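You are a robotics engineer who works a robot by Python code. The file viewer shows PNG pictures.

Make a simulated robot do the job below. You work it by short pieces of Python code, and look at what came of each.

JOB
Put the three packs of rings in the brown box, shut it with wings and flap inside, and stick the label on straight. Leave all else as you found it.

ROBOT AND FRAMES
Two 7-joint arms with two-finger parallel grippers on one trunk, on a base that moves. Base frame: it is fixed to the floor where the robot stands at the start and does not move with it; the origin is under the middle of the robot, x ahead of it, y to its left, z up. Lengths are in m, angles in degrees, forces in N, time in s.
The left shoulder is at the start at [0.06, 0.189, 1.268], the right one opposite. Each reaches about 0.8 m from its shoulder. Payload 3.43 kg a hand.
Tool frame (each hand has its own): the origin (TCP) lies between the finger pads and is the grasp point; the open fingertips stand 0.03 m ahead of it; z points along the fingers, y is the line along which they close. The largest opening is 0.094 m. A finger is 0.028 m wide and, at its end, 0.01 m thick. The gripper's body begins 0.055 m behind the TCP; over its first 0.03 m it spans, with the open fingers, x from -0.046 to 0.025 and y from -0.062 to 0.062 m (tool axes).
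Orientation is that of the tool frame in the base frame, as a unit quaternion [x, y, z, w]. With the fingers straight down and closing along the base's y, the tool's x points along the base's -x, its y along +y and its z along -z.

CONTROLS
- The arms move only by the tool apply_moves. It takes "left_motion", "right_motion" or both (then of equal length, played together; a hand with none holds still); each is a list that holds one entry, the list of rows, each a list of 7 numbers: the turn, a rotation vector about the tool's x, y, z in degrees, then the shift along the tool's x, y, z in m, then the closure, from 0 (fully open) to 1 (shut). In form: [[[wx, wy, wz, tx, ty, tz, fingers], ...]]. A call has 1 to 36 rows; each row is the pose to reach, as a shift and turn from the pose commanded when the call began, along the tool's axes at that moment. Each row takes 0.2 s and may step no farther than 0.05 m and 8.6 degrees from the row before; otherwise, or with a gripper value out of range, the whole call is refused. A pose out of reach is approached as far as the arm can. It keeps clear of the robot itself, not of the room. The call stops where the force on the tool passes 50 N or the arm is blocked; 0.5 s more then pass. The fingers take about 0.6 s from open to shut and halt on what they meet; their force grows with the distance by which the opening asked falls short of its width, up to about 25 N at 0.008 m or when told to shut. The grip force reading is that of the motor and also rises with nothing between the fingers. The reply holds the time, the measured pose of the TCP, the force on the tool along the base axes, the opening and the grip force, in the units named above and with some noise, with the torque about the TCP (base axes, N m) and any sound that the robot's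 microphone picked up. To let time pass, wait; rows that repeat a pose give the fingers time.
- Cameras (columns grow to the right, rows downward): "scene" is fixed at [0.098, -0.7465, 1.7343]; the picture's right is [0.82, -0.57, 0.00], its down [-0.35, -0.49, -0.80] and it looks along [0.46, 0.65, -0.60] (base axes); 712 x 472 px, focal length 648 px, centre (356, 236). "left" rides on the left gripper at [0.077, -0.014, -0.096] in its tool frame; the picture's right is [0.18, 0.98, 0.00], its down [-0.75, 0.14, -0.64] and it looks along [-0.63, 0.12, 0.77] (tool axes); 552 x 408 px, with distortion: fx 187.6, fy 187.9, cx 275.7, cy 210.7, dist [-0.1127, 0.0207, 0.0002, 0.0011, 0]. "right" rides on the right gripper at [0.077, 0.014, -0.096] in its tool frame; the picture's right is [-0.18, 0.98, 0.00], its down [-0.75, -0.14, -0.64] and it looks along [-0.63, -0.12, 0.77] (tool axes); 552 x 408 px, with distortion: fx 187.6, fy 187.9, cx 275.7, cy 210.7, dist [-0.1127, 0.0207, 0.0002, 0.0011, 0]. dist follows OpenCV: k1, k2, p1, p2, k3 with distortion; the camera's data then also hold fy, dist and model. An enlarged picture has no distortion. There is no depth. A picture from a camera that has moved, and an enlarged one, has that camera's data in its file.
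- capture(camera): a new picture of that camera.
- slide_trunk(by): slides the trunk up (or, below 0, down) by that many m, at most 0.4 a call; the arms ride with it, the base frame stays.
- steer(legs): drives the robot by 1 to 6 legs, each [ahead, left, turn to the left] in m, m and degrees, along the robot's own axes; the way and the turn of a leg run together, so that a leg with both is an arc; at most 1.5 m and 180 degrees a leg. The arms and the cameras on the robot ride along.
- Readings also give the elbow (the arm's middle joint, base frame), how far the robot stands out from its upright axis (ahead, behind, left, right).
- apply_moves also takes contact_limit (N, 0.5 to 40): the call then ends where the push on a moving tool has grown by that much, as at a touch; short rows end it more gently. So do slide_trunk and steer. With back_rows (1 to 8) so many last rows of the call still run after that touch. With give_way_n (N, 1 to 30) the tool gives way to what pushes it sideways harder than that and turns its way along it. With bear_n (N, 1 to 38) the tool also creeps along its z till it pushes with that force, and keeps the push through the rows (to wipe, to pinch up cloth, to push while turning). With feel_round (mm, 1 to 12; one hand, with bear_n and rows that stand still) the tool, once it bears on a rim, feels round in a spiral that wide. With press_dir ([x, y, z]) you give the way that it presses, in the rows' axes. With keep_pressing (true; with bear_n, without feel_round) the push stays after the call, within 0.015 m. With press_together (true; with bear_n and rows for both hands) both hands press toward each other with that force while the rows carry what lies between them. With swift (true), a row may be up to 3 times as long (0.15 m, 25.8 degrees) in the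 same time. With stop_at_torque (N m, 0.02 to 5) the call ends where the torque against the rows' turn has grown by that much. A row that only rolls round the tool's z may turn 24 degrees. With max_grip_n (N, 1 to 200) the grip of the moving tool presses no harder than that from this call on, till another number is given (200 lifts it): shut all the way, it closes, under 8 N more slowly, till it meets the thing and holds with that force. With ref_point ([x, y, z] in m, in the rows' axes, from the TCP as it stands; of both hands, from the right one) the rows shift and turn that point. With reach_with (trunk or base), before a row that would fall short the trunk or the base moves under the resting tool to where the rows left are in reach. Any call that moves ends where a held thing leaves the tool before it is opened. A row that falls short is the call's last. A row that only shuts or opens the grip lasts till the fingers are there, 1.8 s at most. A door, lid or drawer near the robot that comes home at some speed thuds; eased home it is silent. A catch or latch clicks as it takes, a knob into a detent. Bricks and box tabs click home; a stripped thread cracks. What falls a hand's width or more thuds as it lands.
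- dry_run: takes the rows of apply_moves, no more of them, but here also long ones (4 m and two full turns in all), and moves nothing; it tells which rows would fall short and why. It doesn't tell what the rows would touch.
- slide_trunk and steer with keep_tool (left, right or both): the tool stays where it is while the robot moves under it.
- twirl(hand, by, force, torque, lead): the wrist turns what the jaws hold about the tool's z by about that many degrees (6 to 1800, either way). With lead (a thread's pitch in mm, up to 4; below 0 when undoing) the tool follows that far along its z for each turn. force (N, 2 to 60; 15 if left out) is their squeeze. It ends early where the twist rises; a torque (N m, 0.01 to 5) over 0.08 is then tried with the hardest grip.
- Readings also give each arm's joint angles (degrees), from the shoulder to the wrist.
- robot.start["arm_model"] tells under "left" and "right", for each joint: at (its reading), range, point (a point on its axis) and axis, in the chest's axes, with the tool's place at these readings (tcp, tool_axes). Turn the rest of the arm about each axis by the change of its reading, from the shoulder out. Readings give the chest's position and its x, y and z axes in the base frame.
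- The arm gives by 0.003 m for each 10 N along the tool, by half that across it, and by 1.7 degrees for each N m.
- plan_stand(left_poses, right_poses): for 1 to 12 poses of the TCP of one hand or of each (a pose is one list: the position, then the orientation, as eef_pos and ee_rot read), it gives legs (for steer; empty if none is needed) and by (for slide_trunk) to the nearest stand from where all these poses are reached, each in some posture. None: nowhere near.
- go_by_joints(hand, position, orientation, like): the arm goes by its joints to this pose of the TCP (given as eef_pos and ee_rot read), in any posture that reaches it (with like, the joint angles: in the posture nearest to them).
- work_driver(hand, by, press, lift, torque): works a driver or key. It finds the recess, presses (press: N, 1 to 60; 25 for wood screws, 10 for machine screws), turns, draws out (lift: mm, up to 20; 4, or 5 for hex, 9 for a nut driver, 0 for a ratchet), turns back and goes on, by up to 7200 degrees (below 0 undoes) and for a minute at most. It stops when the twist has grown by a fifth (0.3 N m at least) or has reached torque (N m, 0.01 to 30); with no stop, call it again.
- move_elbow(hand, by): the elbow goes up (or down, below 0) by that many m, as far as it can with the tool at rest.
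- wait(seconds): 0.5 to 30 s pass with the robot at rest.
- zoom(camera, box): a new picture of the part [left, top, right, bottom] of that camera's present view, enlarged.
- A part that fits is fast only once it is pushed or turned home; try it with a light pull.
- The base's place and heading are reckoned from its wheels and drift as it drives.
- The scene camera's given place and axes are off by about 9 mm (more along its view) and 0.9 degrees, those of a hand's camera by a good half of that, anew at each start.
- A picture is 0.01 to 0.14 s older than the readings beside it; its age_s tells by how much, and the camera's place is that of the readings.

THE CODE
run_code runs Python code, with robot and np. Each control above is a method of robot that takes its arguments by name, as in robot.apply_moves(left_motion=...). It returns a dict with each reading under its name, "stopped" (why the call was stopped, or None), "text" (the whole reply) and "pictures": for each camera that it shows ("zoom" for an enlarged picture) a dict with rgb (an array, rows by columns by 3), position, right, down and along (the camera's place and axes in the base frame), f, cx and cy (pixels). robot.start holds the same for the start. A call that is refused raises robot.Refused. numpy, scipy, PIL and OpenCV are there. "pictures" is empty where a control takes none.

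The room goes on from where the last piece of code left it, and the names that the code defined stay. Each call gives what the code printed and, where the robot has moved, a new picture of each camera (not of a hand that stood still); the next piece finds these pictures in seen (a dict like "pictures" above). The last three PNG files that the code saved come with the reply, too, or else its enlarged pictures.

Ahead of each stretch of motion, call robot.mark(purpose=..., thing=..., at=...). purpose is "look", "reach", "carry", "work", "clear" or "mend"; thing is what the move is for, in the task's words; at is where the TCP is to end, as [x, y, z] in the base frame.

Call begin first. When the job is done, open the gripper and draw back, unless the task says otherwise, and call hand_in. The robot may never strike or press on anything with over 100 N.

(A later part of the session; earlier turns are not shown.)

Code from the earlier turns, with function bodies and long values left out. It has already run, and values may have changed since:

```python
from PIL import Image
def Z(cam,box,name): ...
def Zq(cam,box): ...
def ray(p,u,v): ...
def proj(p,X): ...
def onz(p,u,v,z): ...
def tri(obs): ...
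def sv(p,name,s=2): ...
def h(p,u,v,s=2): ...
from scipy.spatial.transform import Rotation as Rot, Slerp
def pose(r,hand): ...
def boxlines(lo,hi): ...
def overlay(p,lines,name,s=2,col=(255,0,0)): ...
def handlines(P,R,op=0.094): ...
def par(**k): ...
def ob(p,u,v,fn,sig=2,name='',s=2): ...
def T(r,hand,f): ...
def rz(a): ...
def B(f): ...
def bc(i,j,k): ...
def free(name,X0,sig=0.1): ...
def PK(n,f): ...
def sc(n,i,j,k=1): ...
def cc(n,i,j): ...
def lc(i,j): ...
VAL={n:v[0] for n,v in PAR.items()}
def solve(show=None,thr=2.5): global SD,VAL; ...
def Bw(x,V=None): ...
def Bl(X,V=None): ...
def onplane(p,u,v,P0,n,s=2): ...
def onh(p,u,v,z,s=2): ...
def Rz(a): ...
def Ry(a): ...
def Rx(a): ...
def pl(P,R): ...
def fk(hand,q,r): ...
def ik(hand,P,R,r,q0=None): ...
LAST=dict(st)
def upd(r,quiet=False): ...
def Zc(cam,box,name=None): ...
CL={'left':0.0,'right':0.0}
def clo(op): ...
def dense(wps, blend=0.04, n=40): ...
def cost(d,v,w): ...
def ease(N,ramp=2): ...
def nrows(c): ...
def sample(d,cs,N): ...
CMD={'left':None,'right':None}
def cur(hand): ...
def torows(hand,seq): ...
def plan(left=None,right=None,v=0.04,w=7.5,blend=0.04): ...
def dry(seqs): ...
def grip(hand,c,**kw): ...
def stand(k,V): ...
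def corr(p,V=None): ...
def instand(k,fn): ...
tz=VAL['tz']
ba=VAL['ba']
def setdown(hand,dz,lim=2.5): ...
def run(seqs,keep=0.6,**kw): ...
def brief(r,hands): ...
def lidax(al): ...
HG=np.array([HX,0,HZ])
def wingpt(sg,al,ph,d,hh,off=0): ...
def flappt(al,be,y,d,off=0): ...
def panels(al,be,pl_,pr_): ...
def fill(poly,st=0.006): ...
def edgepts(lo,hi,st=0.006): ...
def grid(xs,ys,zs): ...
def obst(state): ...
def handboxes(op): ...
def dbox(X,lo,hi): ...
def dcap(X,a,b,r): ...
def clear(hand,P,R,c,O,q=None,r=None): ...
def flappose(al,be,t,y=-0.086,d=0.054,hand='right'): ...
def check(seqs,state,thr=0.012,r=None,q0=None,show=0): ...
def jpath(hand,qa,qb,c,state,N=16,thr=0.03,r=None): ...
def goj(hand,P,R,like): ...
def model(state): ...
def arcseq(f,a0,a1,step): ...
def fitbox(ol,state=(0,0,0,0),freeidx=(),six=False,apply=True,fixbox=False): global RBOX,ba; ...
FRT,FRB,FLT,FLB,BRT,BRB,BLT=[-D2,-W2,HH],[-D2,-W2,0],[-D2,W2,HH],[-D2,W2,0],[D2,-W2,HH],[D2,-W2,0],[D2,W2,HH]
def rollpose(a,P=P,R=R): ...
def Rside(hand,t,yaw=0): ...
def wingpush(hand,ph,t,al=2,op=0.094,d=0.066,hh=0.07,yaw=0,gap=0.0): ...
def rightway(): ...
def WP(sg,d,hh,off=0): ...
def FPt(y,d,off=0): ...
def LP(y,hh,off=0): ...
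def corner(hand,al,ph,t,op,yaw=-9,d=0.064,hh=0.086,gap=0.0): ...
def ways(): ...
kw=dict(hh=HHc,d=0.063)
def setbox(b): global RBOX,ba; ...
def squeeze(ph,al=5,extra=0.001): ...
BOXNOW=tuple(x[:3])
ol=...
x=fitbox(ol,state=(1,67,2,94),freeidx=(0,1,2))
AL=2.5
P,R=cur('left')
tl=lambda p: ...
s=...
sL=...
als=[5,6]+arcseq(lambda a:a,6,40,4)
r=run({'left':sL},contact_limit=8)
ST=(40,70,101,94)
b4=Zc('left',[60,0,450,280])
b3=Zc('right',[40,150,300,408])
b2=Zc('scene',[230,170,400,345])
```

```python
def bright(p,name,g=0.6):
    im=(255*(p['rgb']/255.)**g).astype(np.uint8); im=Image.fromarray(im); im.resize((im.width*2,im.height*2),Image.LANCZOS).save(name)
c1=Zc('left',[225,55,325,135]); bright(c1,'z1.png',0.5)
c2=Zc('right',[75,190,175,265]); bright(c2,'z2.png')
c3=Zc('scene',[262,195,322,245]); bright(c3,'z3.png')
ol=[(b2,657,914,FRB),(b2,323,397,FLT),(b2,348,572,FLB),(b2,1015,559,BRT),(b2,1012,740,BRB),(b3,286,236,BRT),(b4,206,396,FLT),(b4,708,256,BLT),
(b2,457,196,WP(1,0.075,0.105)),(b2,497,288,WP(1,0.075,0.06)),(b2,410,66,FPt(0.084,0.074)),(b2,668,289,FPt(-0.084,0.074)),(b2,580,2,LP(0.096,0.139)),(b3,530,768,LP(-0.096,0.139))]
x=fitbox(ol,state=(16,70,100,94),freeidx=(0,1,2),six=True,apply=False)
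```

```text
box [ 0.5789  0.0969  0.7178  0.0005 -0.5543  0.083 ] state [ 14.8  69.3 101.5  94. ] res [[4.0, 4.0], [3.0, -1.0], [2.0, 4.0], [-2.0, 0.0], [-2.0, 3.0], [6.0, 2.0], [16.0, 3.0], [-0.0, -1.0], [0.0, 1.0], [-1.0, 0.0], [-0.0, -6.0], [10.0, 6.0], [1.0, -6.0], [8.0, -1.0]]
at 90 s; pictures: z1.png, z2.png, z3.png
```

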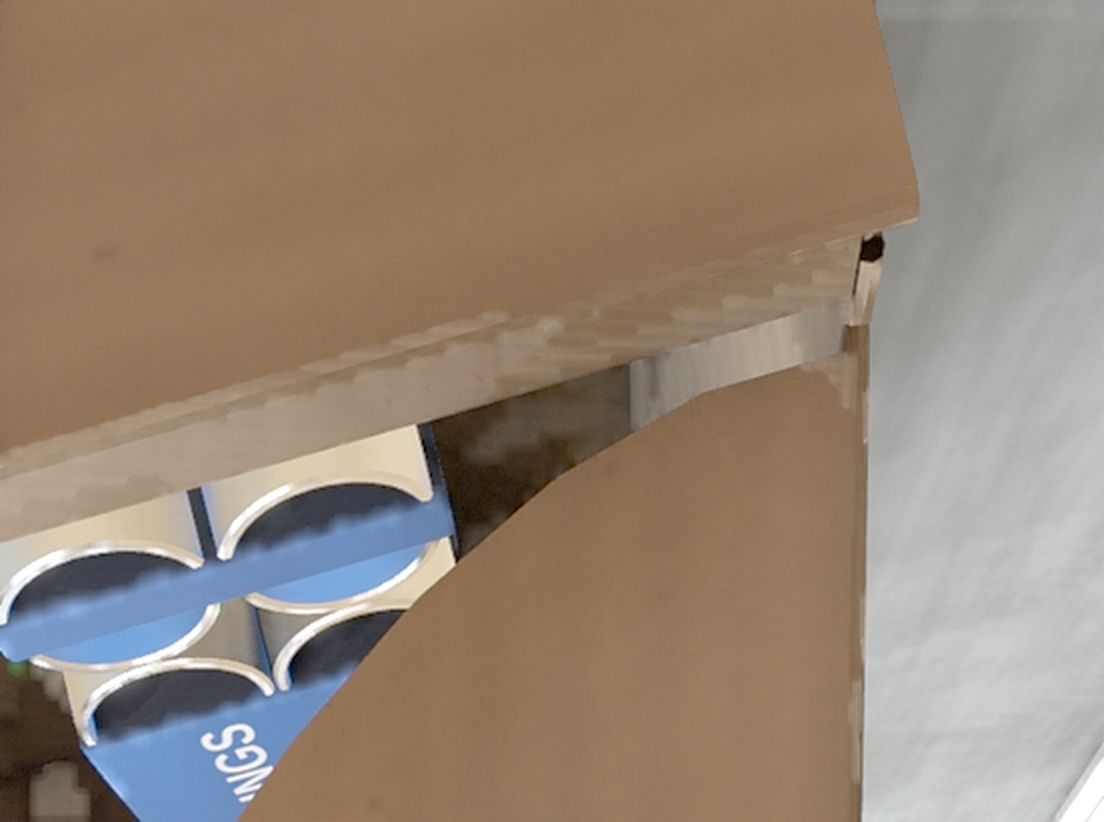

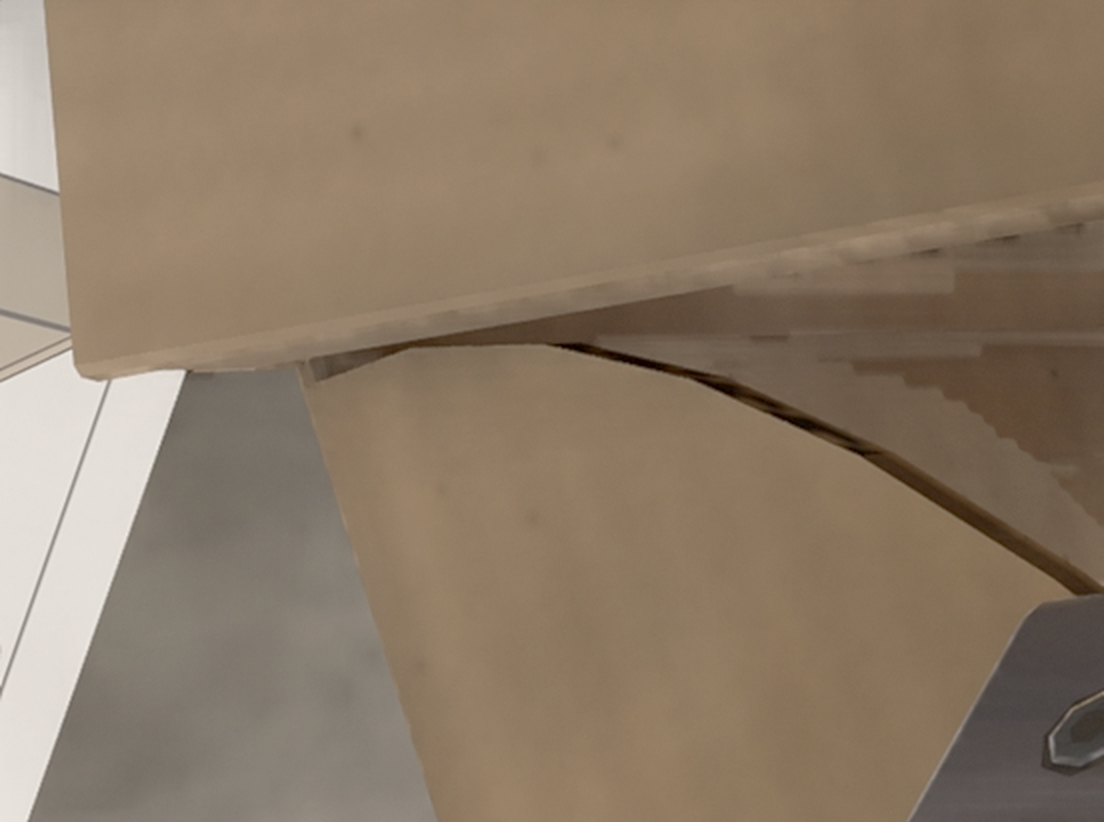

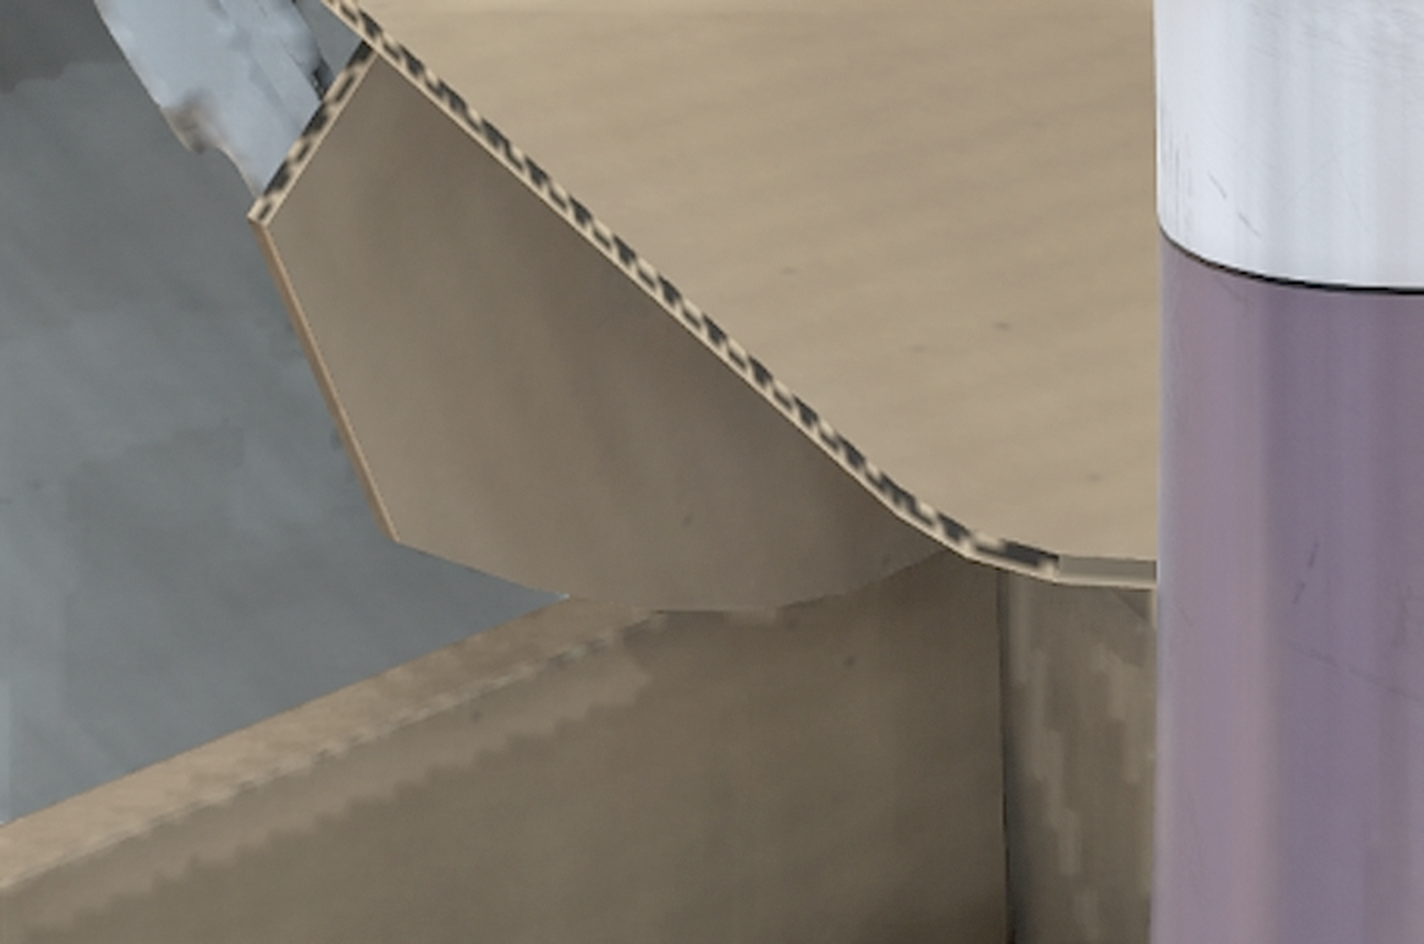

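```python
BOX2=(VAL['bx'],VAL['by'],VAL['ba'])
zz=Zc('scene',[230,160,400,355])
setbox(BOXNOW)
fitbox([(zz,802,390,WP(-1,0.075,0.105)),(zz,785,226,FPt(-0.084,0.074))],state=(1.2,70,3,92),freeidx=(1,3),fixbox=True,apply=False)
fitbox([(zz,802,390,WP(-1,0.075,0.105))],state=(1.2,70,3,92),freeidx=(0,3),fixbox=True,apply=False)
x=fitbox(ol,state=(16,70,100,94),freeidx=(0,1,2)); al=x[6]
def wingcoords(p,uv,sg,al,ph):
    O=Bw(wingpt(sg,al,ph,0,0,0.0015)); ed=Bw(wingpt(sg,al,ph,1,0,0.0015))-O; eh=Bw(wingpt(sg,al,ph,0,1,0.0015))-O
    return np.array([[(onplane(p,u,v,O,np.cross(ed,eh))-O)@e for e in (ed,eh)] for u,v in uv])
print(wingcoords(c1,[(845,352),(700,394),(553,481),(412,607),(293,745)],1,al,x[8]).round(4).tolist())
for ph in (84,90,96,102): print(ph,wingcoords(c2,[(315,381),(410,348),(555,345),(690,378),(862,454)],-1,al,ph).round(4).tolist())
print(Bl(corr(c2)['position']),Bl(corr(c1)['position']))
print([Bl(onh(c1,*uv,tz+0.0845)) for uv in [(848,300),(420,422),(0,540),(918,205),(0,455)]])
P,R=pose(LAST,'left'); u,n=lidax(al)
for y in (-0.0285,0.0285):
    X=Bl(P+R.apply([-0.013,y,0.029]))-HG; print('tip h,n,y',X@u,X@n,X[1])
c4=Zc('scene',[340,250,380,290]); bright(c4,'z3.png')
```

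```text
box [ 0.5611  0.094  14.7415  0.      0.      0.    ] state [ 1.2 67.9  3.  89.2] res [[0.0, -0.0], [-5.0, -1.0]]
box [ 0.5611  0.094  14.7415  0.      0.      0.    ] state [ 1.2 70.   3.  89.2] res [[0.0, -0.0]]
box [0.5794 0.098  0.9497 0.     0.     0.    ] state [ 15.   68.3 101.4  94. ] res [[5.0, 5.0], [3.0, -2.0], [1.0, 2.0], [-1.0, 2.0], [-2.0, 3.0], [6.0, -4.0], [16.0, 4.0], [0.0, 0.0], [0.0, 2.0], [-1.0, 0.0], [0.0, -8.0], [13.0, 9.0], [0.0, -6.0], [3.0, -3.0]]
[[0.0023, 0.0007], [0.0143, 0.0023], [0.0271, 0.0079], [0.0398, 0.0171], [0.0511, 0.0281]]
84 [[0.0022, 0.0031], [0.0136, 0.005], [0.0284, 0.011], [0.0402, 0.0186], [0.0532, 0.03]]
90 [[0.0017, 0.003], [0.0115, 0.0043], [0.0246, 0.0096], [0.0353, 0.017], [0.0474, 0.0284]]
96 [[0.0014, 0.0029], [0.01, 0.0037], [0.0219, 0.0085], [0.0317, 0.0157], [0.0431, 0.0271]]
102 [[0.0011, 0.0029], [0.0089, 0.0033], [0.0198, 0.0077], [0.0291, 0.0146], [0.0399, 0.026]]
[-0.0908 -0.2055  0.1035] [0.0315 0.2364 0.1696]
[array([0.0683, 0.1025, 0.0845]), array([0.0332, 0.103 , 0.0845]), array([-0.0019,  0.1037,  0.0845]), array([0.0726, 0.1107, 0.0845]), array([0.002 , 0.1132, 0.0845])]
tip h,n,y 0.08218951568891102 0.055034618084421574 0.08826854914965143
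tip h,n,y 0.08912463858791582 -0.0006303731846751964 0.07815356929860463
at 90 s; pictures: z3.png
```

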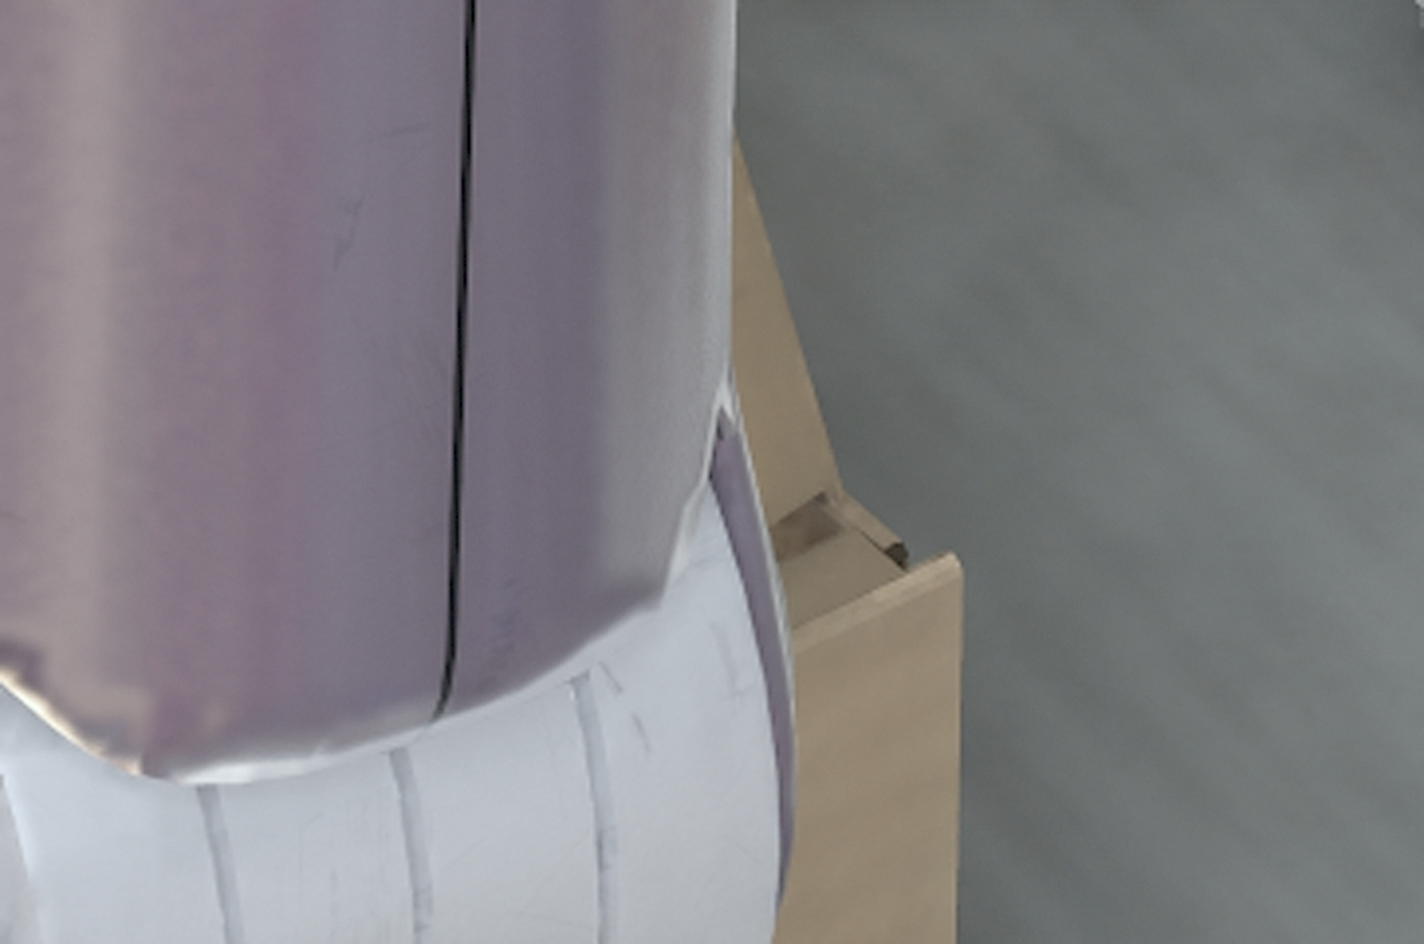

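```python
def about_hinge(P,R,da):
    Q=Rot.from_rotvec(-rz(ba)[:,1]*np.radians(da)); C=Bw(HG); return C+Q.apply(P-C),Q*R
P,R=cur('left')
sL=arcseq(lambda a:about_hinge(P,R,a)+(CL['left'],),0,9,3)
robot.mark(purpose='work',thing='lid of the brown box',at=sL[-1][0].tolist())
r=run({'left':sL},contact_limit=11); brief(r,['right'])
c2=Zc('right',[75,190,175,265]); bright(c2,'z2.png')
b4=Zc('left',[60,0,450,280]); overlay(corr(b4),model((24,70,101,88)),'z1.png')
```

```text
left rows 5 err [ 0.0049 -0.0003  0.0029] 1.33
t 91.5 stopped: stopped in row 5 (left hand): the force on the tool changed by as much as was asked; the commanded pose now lies on the row's line, as far along as the tool got
  left pos [0.5947, 0.2115, 1.0248] F [1.7, 0.7, 0.3] T [0.01, 0.01, -0.01] op 0.0569 gf 1.9 q [30.7, 40.9, 30.2, 96.5, -114.0, -57.5, -23.9]
t 91.5 stopped: stopped in row 5 (left hand): the force on the tool changed by as much as was asked; the commanded pose now lies on the row's line, as far along as the tool got
  right pos [0.5071, 0.025, 0.9518] F [-0.4, -0.1, -1.0] T [-0.06, 0.07, 0.16] op 0.0064 gf 25.4 q [-13.3, 35.0, 56.1, 92.7, -72.5, -49.1, -4.3]
at 92 s; pictures: scene, left, z2.png, z1.png
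```

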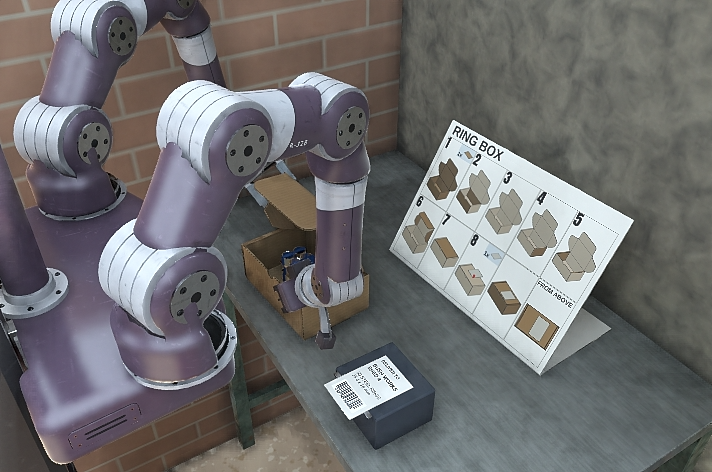

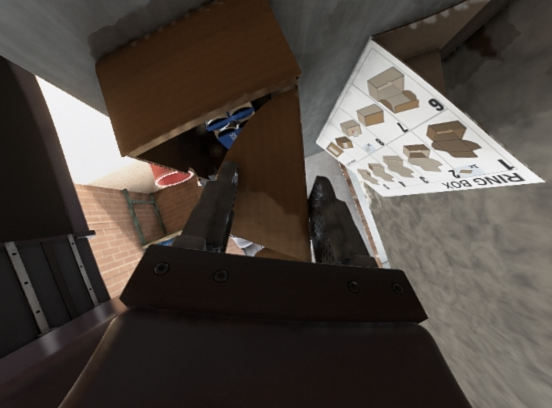

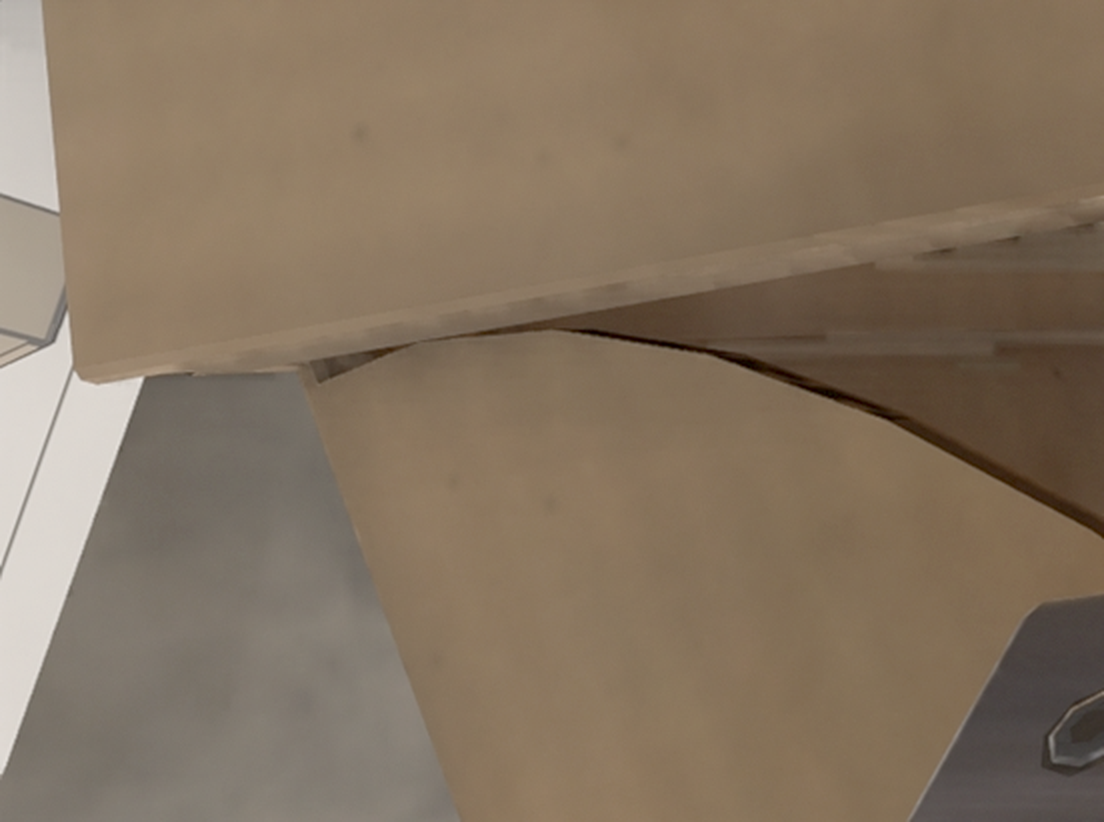

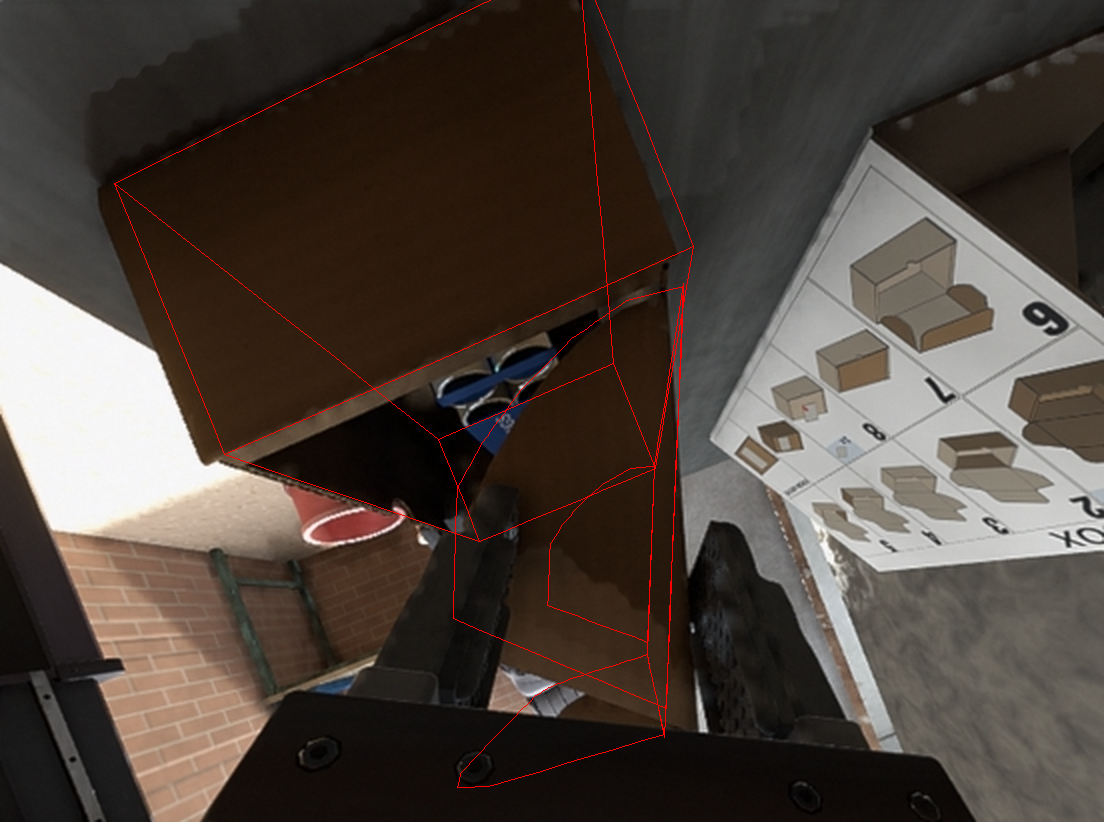

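```python
robot.mark(purpose='clear',thing='front wall of the brown box',at=list(LAST['right_eef_pos']))
CMD['right']=None
r=grip('right',clo(0.03))
setbox((0.577,0.0975,1.6)); al=19
P,R=cur('right')
Rp=corner('right',al,68,58,0.072,**kw)
s=plan(right=[(P-R.apply([0,0,0.085]),R,None),(Rp[0]+[-0.03,-0.012,-0.003],Slerp([0,1],Rot.concatenate([R,Rp[1]]))(0.8),Rp[2]),Rp],blend=0.025,v=0.028)
check(s,(al,70,101,86),0.015)
robot.mark(purpose='mend',thing='right wing of the brown box',at=Rp[0].tolist())
r=run(s); brief(r,['left'])
ST=(al,70,101,86)
b4=Zc('left',[60,0,450,280]); overlay(corr(b4),model(ST),'z2.png')
b3=Zc('right',[130,0,500,260]); overlay(corr(b3),model(ST),'z1.png')
b2=Zc('scene',[230,170,400,345]); overlay(corr(b2),model(ST),'z3.png')
```

```text
t 92.9 stopped: None
  right pos [0.5065, 0.0239, 0.9492] F [0.07, -0.32, 0.05] T [0.03, 0.0, 0.01] op 0.0304 gf 0.0 q [-13.0, 35.1, 56.1, 92.7, -72.8, -49.0, -4.4]
right 9 rows; ikerr 0.0 qend [   5.   37.   42.   85. -103.  -59.   -4.] maxstep [4. 3. 3. 5. 6. 3. 3.] body/wr:4@0 tip+/box:13@0 tip-/box:7@1 fin+/box:15@0 fin-/box:6@0 cam/disp:14@0 tip-/wr:9@4
right rows 9 err [0.0002 0.0002 0.0027] 0.11
t 95.1 stopped: None
  right pos [0.6136, -0.0457, 1.0339] F [-0.1, 0.9, 0.1] T [-0.02, -0.02, 0.0] op 0.0717 gf 0.0 q [4.7, 36.1, 41.6, 86.4, -102.8, -59.3, -4.2]
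t 95.1 stopped: None
  left pos [0.5947, 0.2108, 1.0255] F [1.2, 2.8, -0.2] T [-0.03, 0.06, 0.07] op 0.0571 gf 0.8 q [30.5, 40.8, 30.3, 96.6, -114.0, -57.3, -24.3]
at 95 s; pictures: scene, right, z2.png, z1.png, z3.png
```

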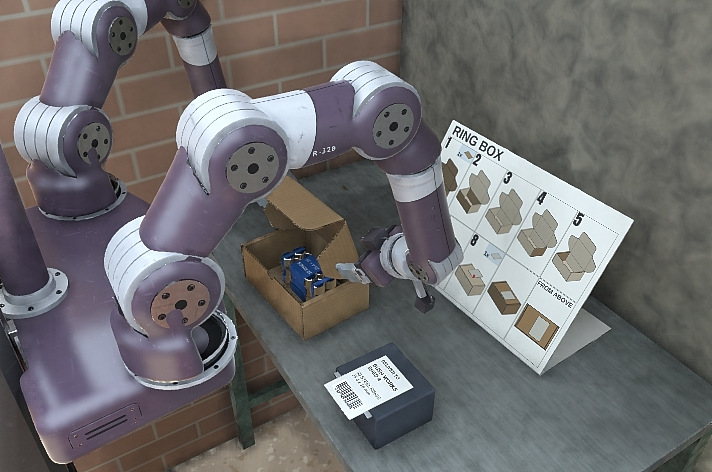

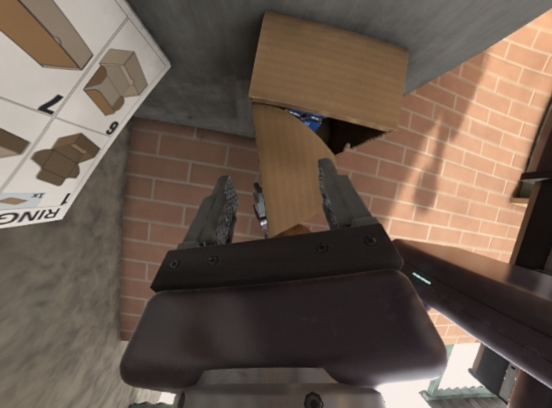

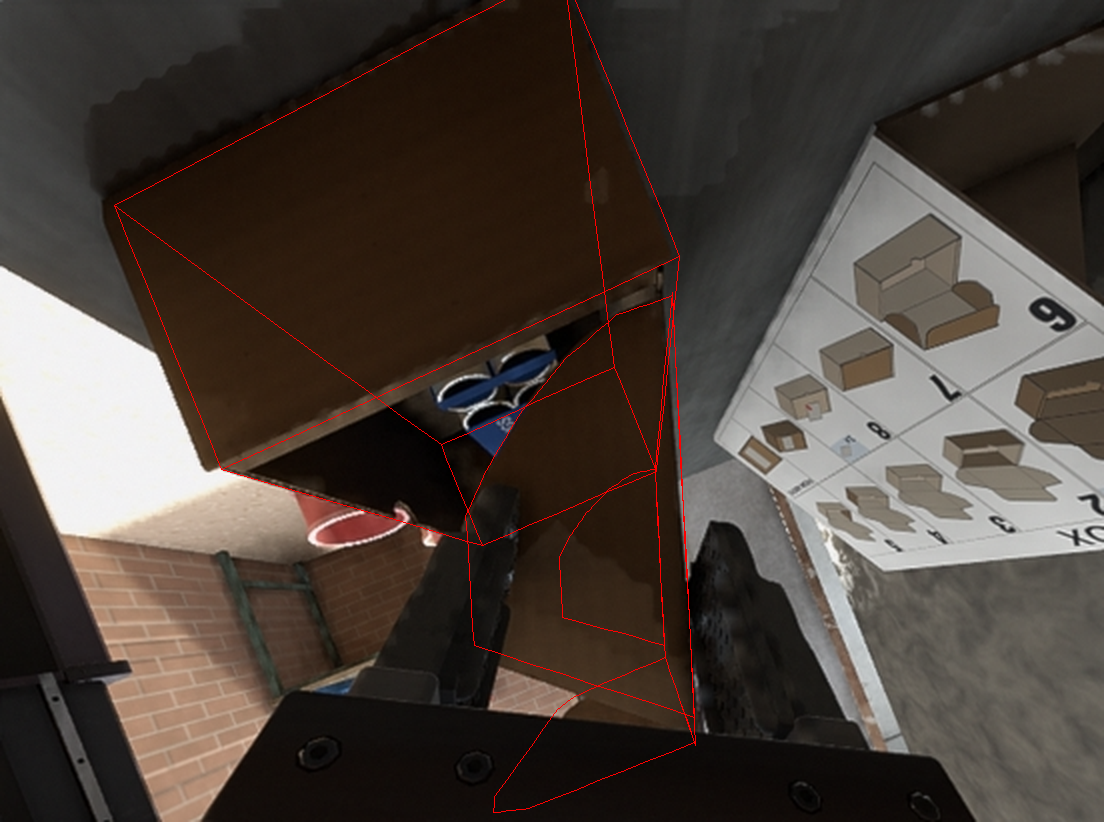

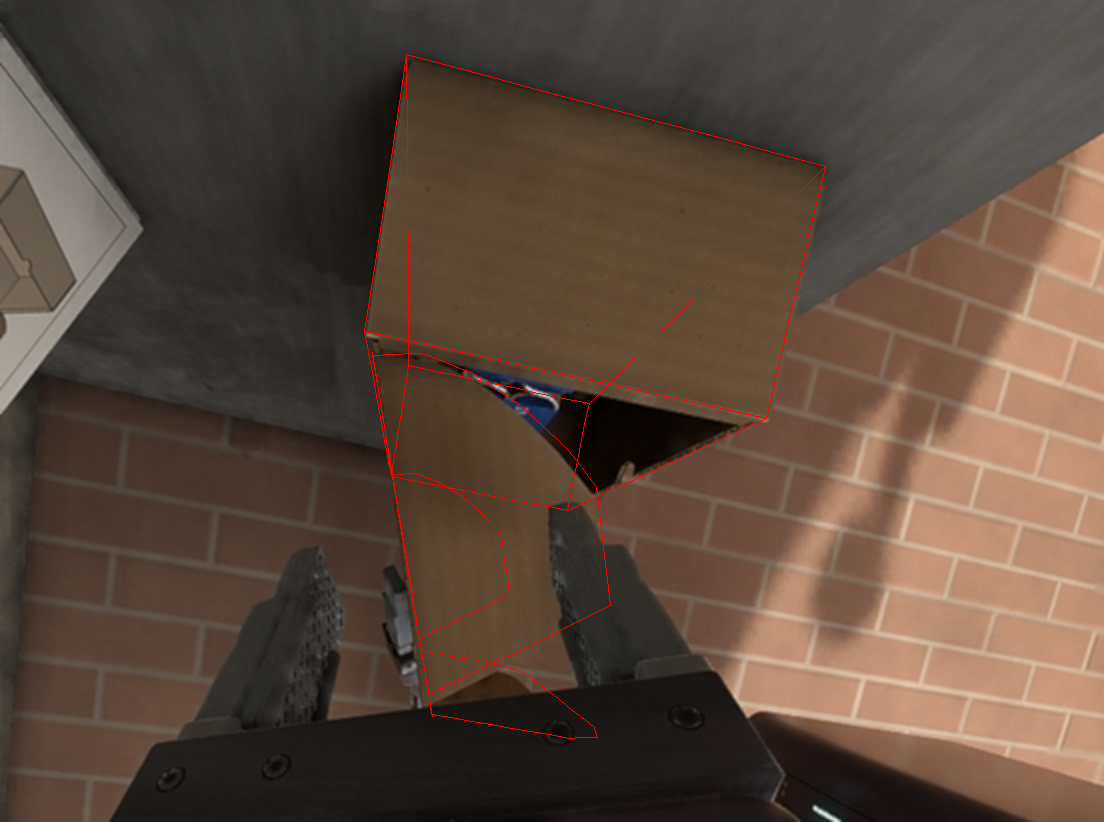

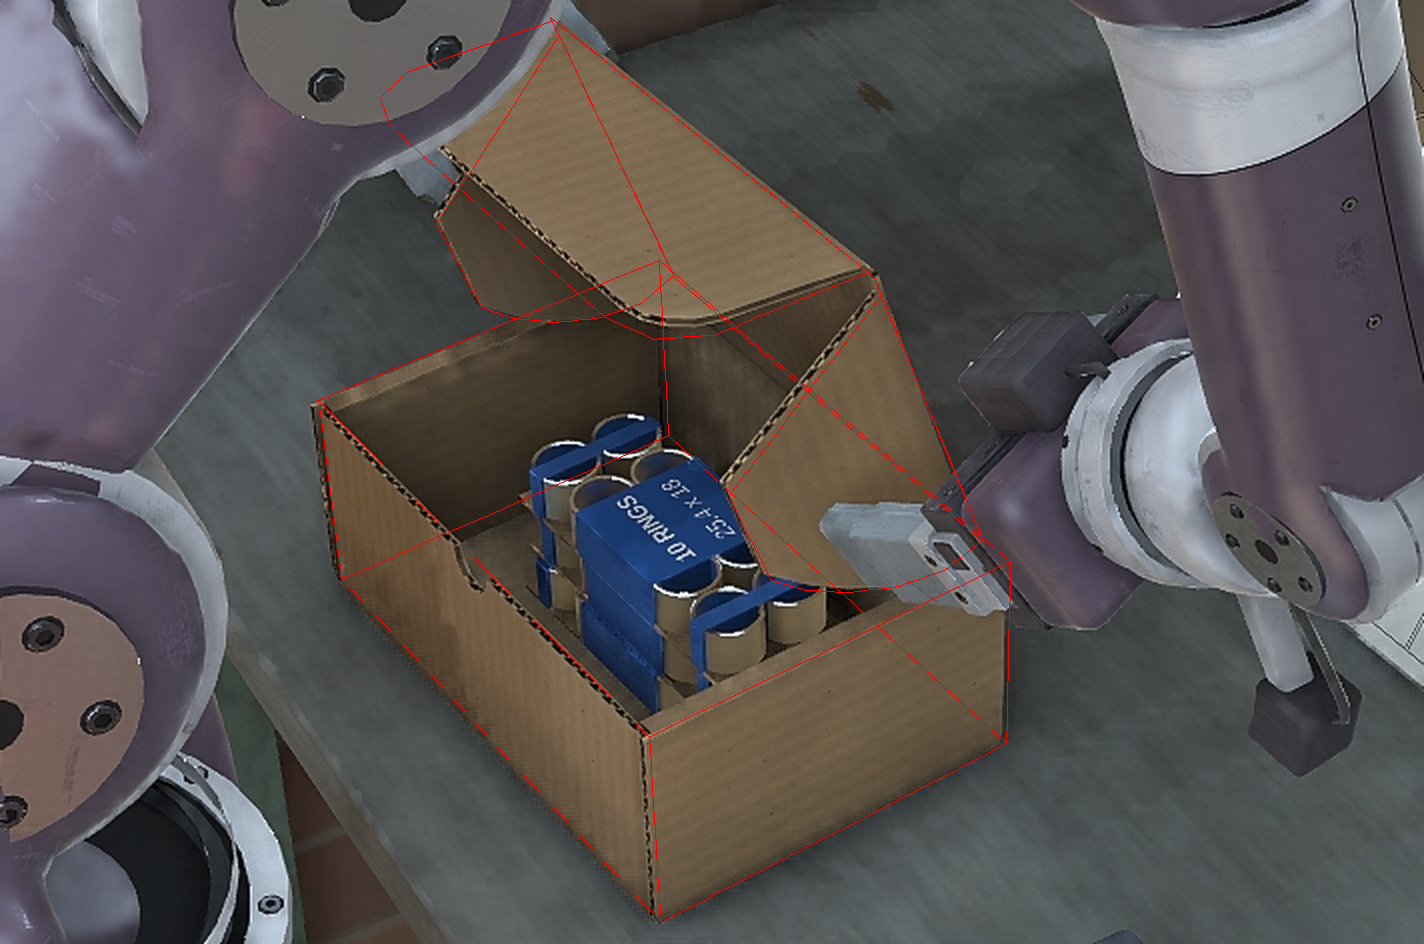

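```python
c2=Zc('right',[243,85,303,130]); bright(c2,'z2.png')
c1=Zc('left',[245,65,310,115]); bright(c1,'z1.png',0.5)
ol=[(b2,655,925,FRB),(b2,642,742,FRT),(b2,310,406,FLT),(b2,335,578,FLB),(b2,1005,740,BRB),(b3,364,331,BRT),(b3,770,420,FRT),(b4,207,472,FLT),(b4,672,257,BLT),
(b2,434,214,WP(1,0.075,0.105)),(b2,482,306,WP(1,0.075,0.06)),(b2,640,311,FPt(-0.084,0.074)),(b2,872,268,LP(-0.096,0.139)),(b2,723,484,WP(-1,0.075,0.105)),(b2,764,574,WP(-1,0.075,0.06))]
x=fitbox(ol,state=(19,70,100,88),freeidx=(0,1,2,3)); al=x[6]
```

```text
box [0.5748 0.0989 1.8229 0.     0.     0.    ] state [ 17.8  64.8 102.2  87.2] res [[-0.0, -2.0], [1.0, -5.0], [1.0, -5.0], [-1.0, 3.0], [-5.0, 3.0], [7.0, 4.0], [-2.0, 1.0], [4.0, 0.0], [-1.0, -1.0], [1.0, 6.0], [-3.0, -0.0], [14.0, 0.0], [1.0, 1.0], [0.0, 2.0], [-1.0, -1.0]]
at 95 s; pictures: z2.png, z1.png
```

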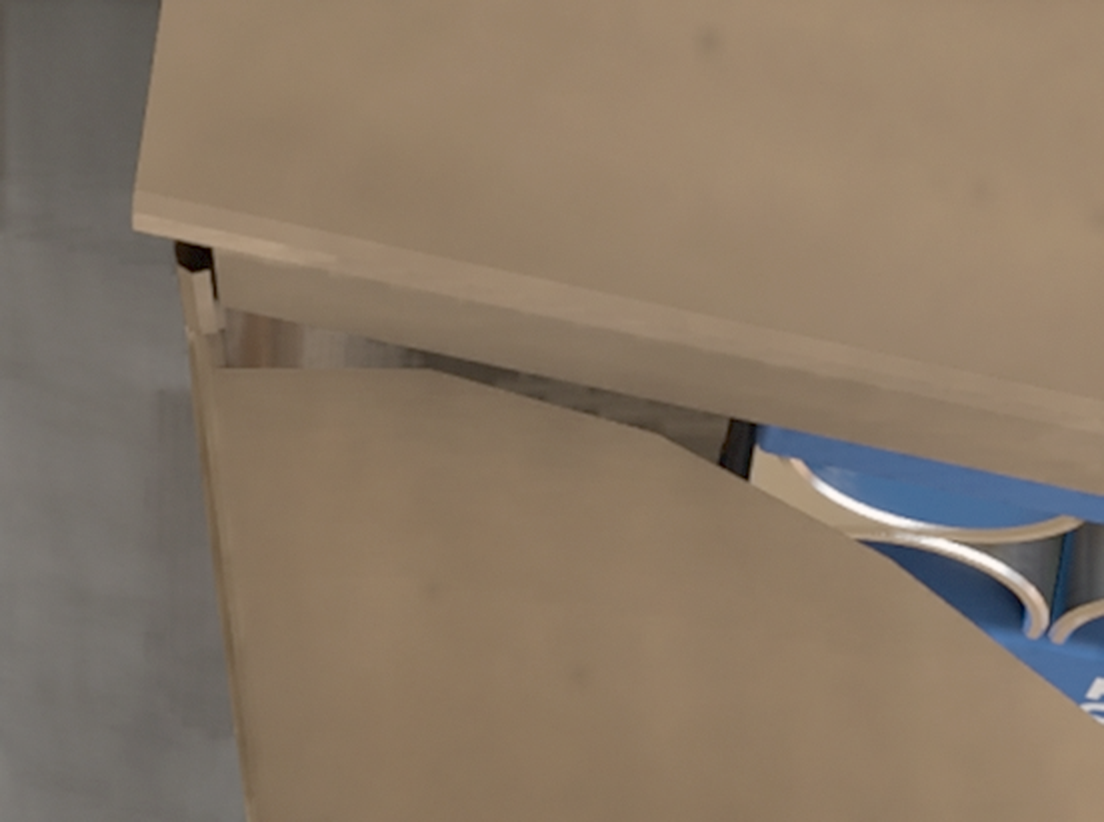

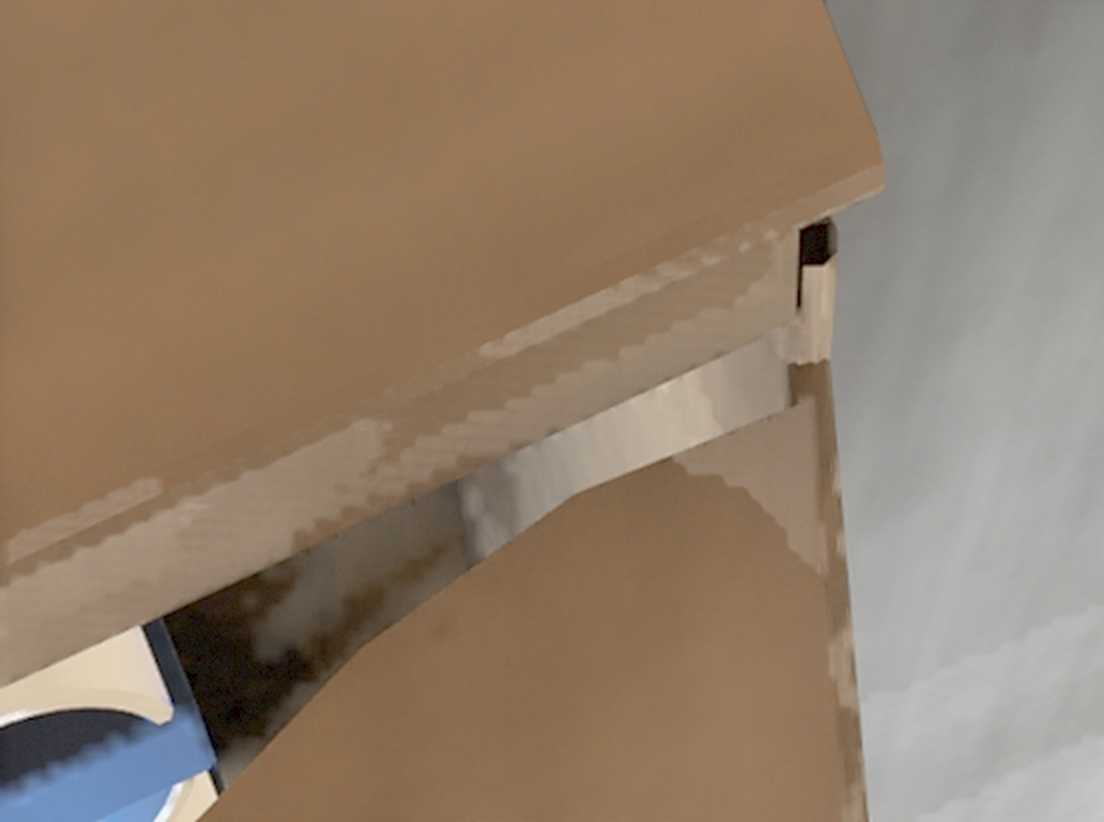

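```python
P,R=cur('left'); u,n=lidax(al)
for y in (-0.0285,0.0285):
    X=Bl(P+R.apply([-0.013,y,0.029]))-HG; print('tip h,n,y',X@u,X@n,X[1])
def leftgo(da,P=P,R=R):
    c=P+R.apply([-0.013,0.0285,0.029]); Q=Rot.from_rotvec(rz(ba)[:,1]*np.radians(min(da,20)*0.35))
    return about_hinge(c+Q.apply(P-c),Q*R,da)+(CL['left'],)
s1=plan(right=[corner('right',al,88,58,0.07,**kw),corner('right',al,101,58,0.066,**kw),corner('right',al,101,58,0.057,**kw)],v=0.012,blend=0.005)
robot.mark(purpose='work',thing='right wing and lid of the brown box',at=corner('right',40,101,58,0.056,**kw)[0].tolist())
r=run(s1)
das=arcseq(lambda a:a,0,11,3)
s={'left':[leftgo(d) for d in das],'right':[corner('right',al+d,101,58,0.057,**kw) for d in das]}
check(s,lambda i:(al+das[i],68,101,101),0.015)
r=run(s)
ST=(al+11,68,101,101)
b3=Zc('right',[130,0,500,260]); overlay(corr(b3),model(ST),'z1.png')
b2=Zc('scene',[230,170,400,345]); overlay(corr(b2),model(ST),'z3.png')
```

```text
tip h,n,y 0.07656282681576583 0.05247189285694454 0.08631241148858546
tip h,n,y 0.08851057062321704 -0.002190212750825464 0.0754355724056296
right rows 6 err [ 0.0004 -0.0014  0.002 ] 0.31
t 96.6 stopped: None
  right pos [0.6027, -0.0142, 1.0307] F [-0.1, -0.1, -0.3] T [-0.02, 0.02, 0.0] op 0.0572 gf 0.0 q [-0.5, 35.3, 42.9, 87.6, -97.7, -57.7, -4.6]
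left 6 rows; ikerr 0.0 qend [  33.   40.   35.   98. -108.  -57.  -38.] maxstep [1. 0. 1. 0. 2. 0. 4.] tip+/lid:2@0 fin+/lid:2@0 tip+/wl:4@0 tip-/wl:-0@1 fin+/wl:2@0
right 6 rows; ikerr 0.0 qend [ -0.  32.  51.  89. -87. -57. -24.] maxstep [0. 1. 2. 1. 3. 0. 5.] tip-/lid:4@5 fin-/lid:7@0 tip+/wr:0@0 tip-/wr:7@0 fin-/wr:7@0
left rows 6 err [-0.0014  0.0005 -0.0002] 0.59
right rows 6 err [ 0.0006 -0.0011 -0.0008] 0.42
t 98.4 stopped: None
  left pos [0.5783, 0.2108, 1.0162] F [0.6, 1.0, 1.0] T [-0.02, -0.05, 0.03] op 0.057 gf 0.8 q [33.1, 39.2, 35.4, 98.6, -107.6, -56.7, -38.7]
  right pos [0.5879, -0.0144, 1.0173] F [0.7, 0.2, 1.7] T [0.06, 0.0, -0.03] op 0.0575 gf 0.9 q [-0.3, 31.7, 50.9, 89.1, -86.9, -57.6, -24.9]
at 98 s; pictures: scene, right, left, z1.png, z3.png
```

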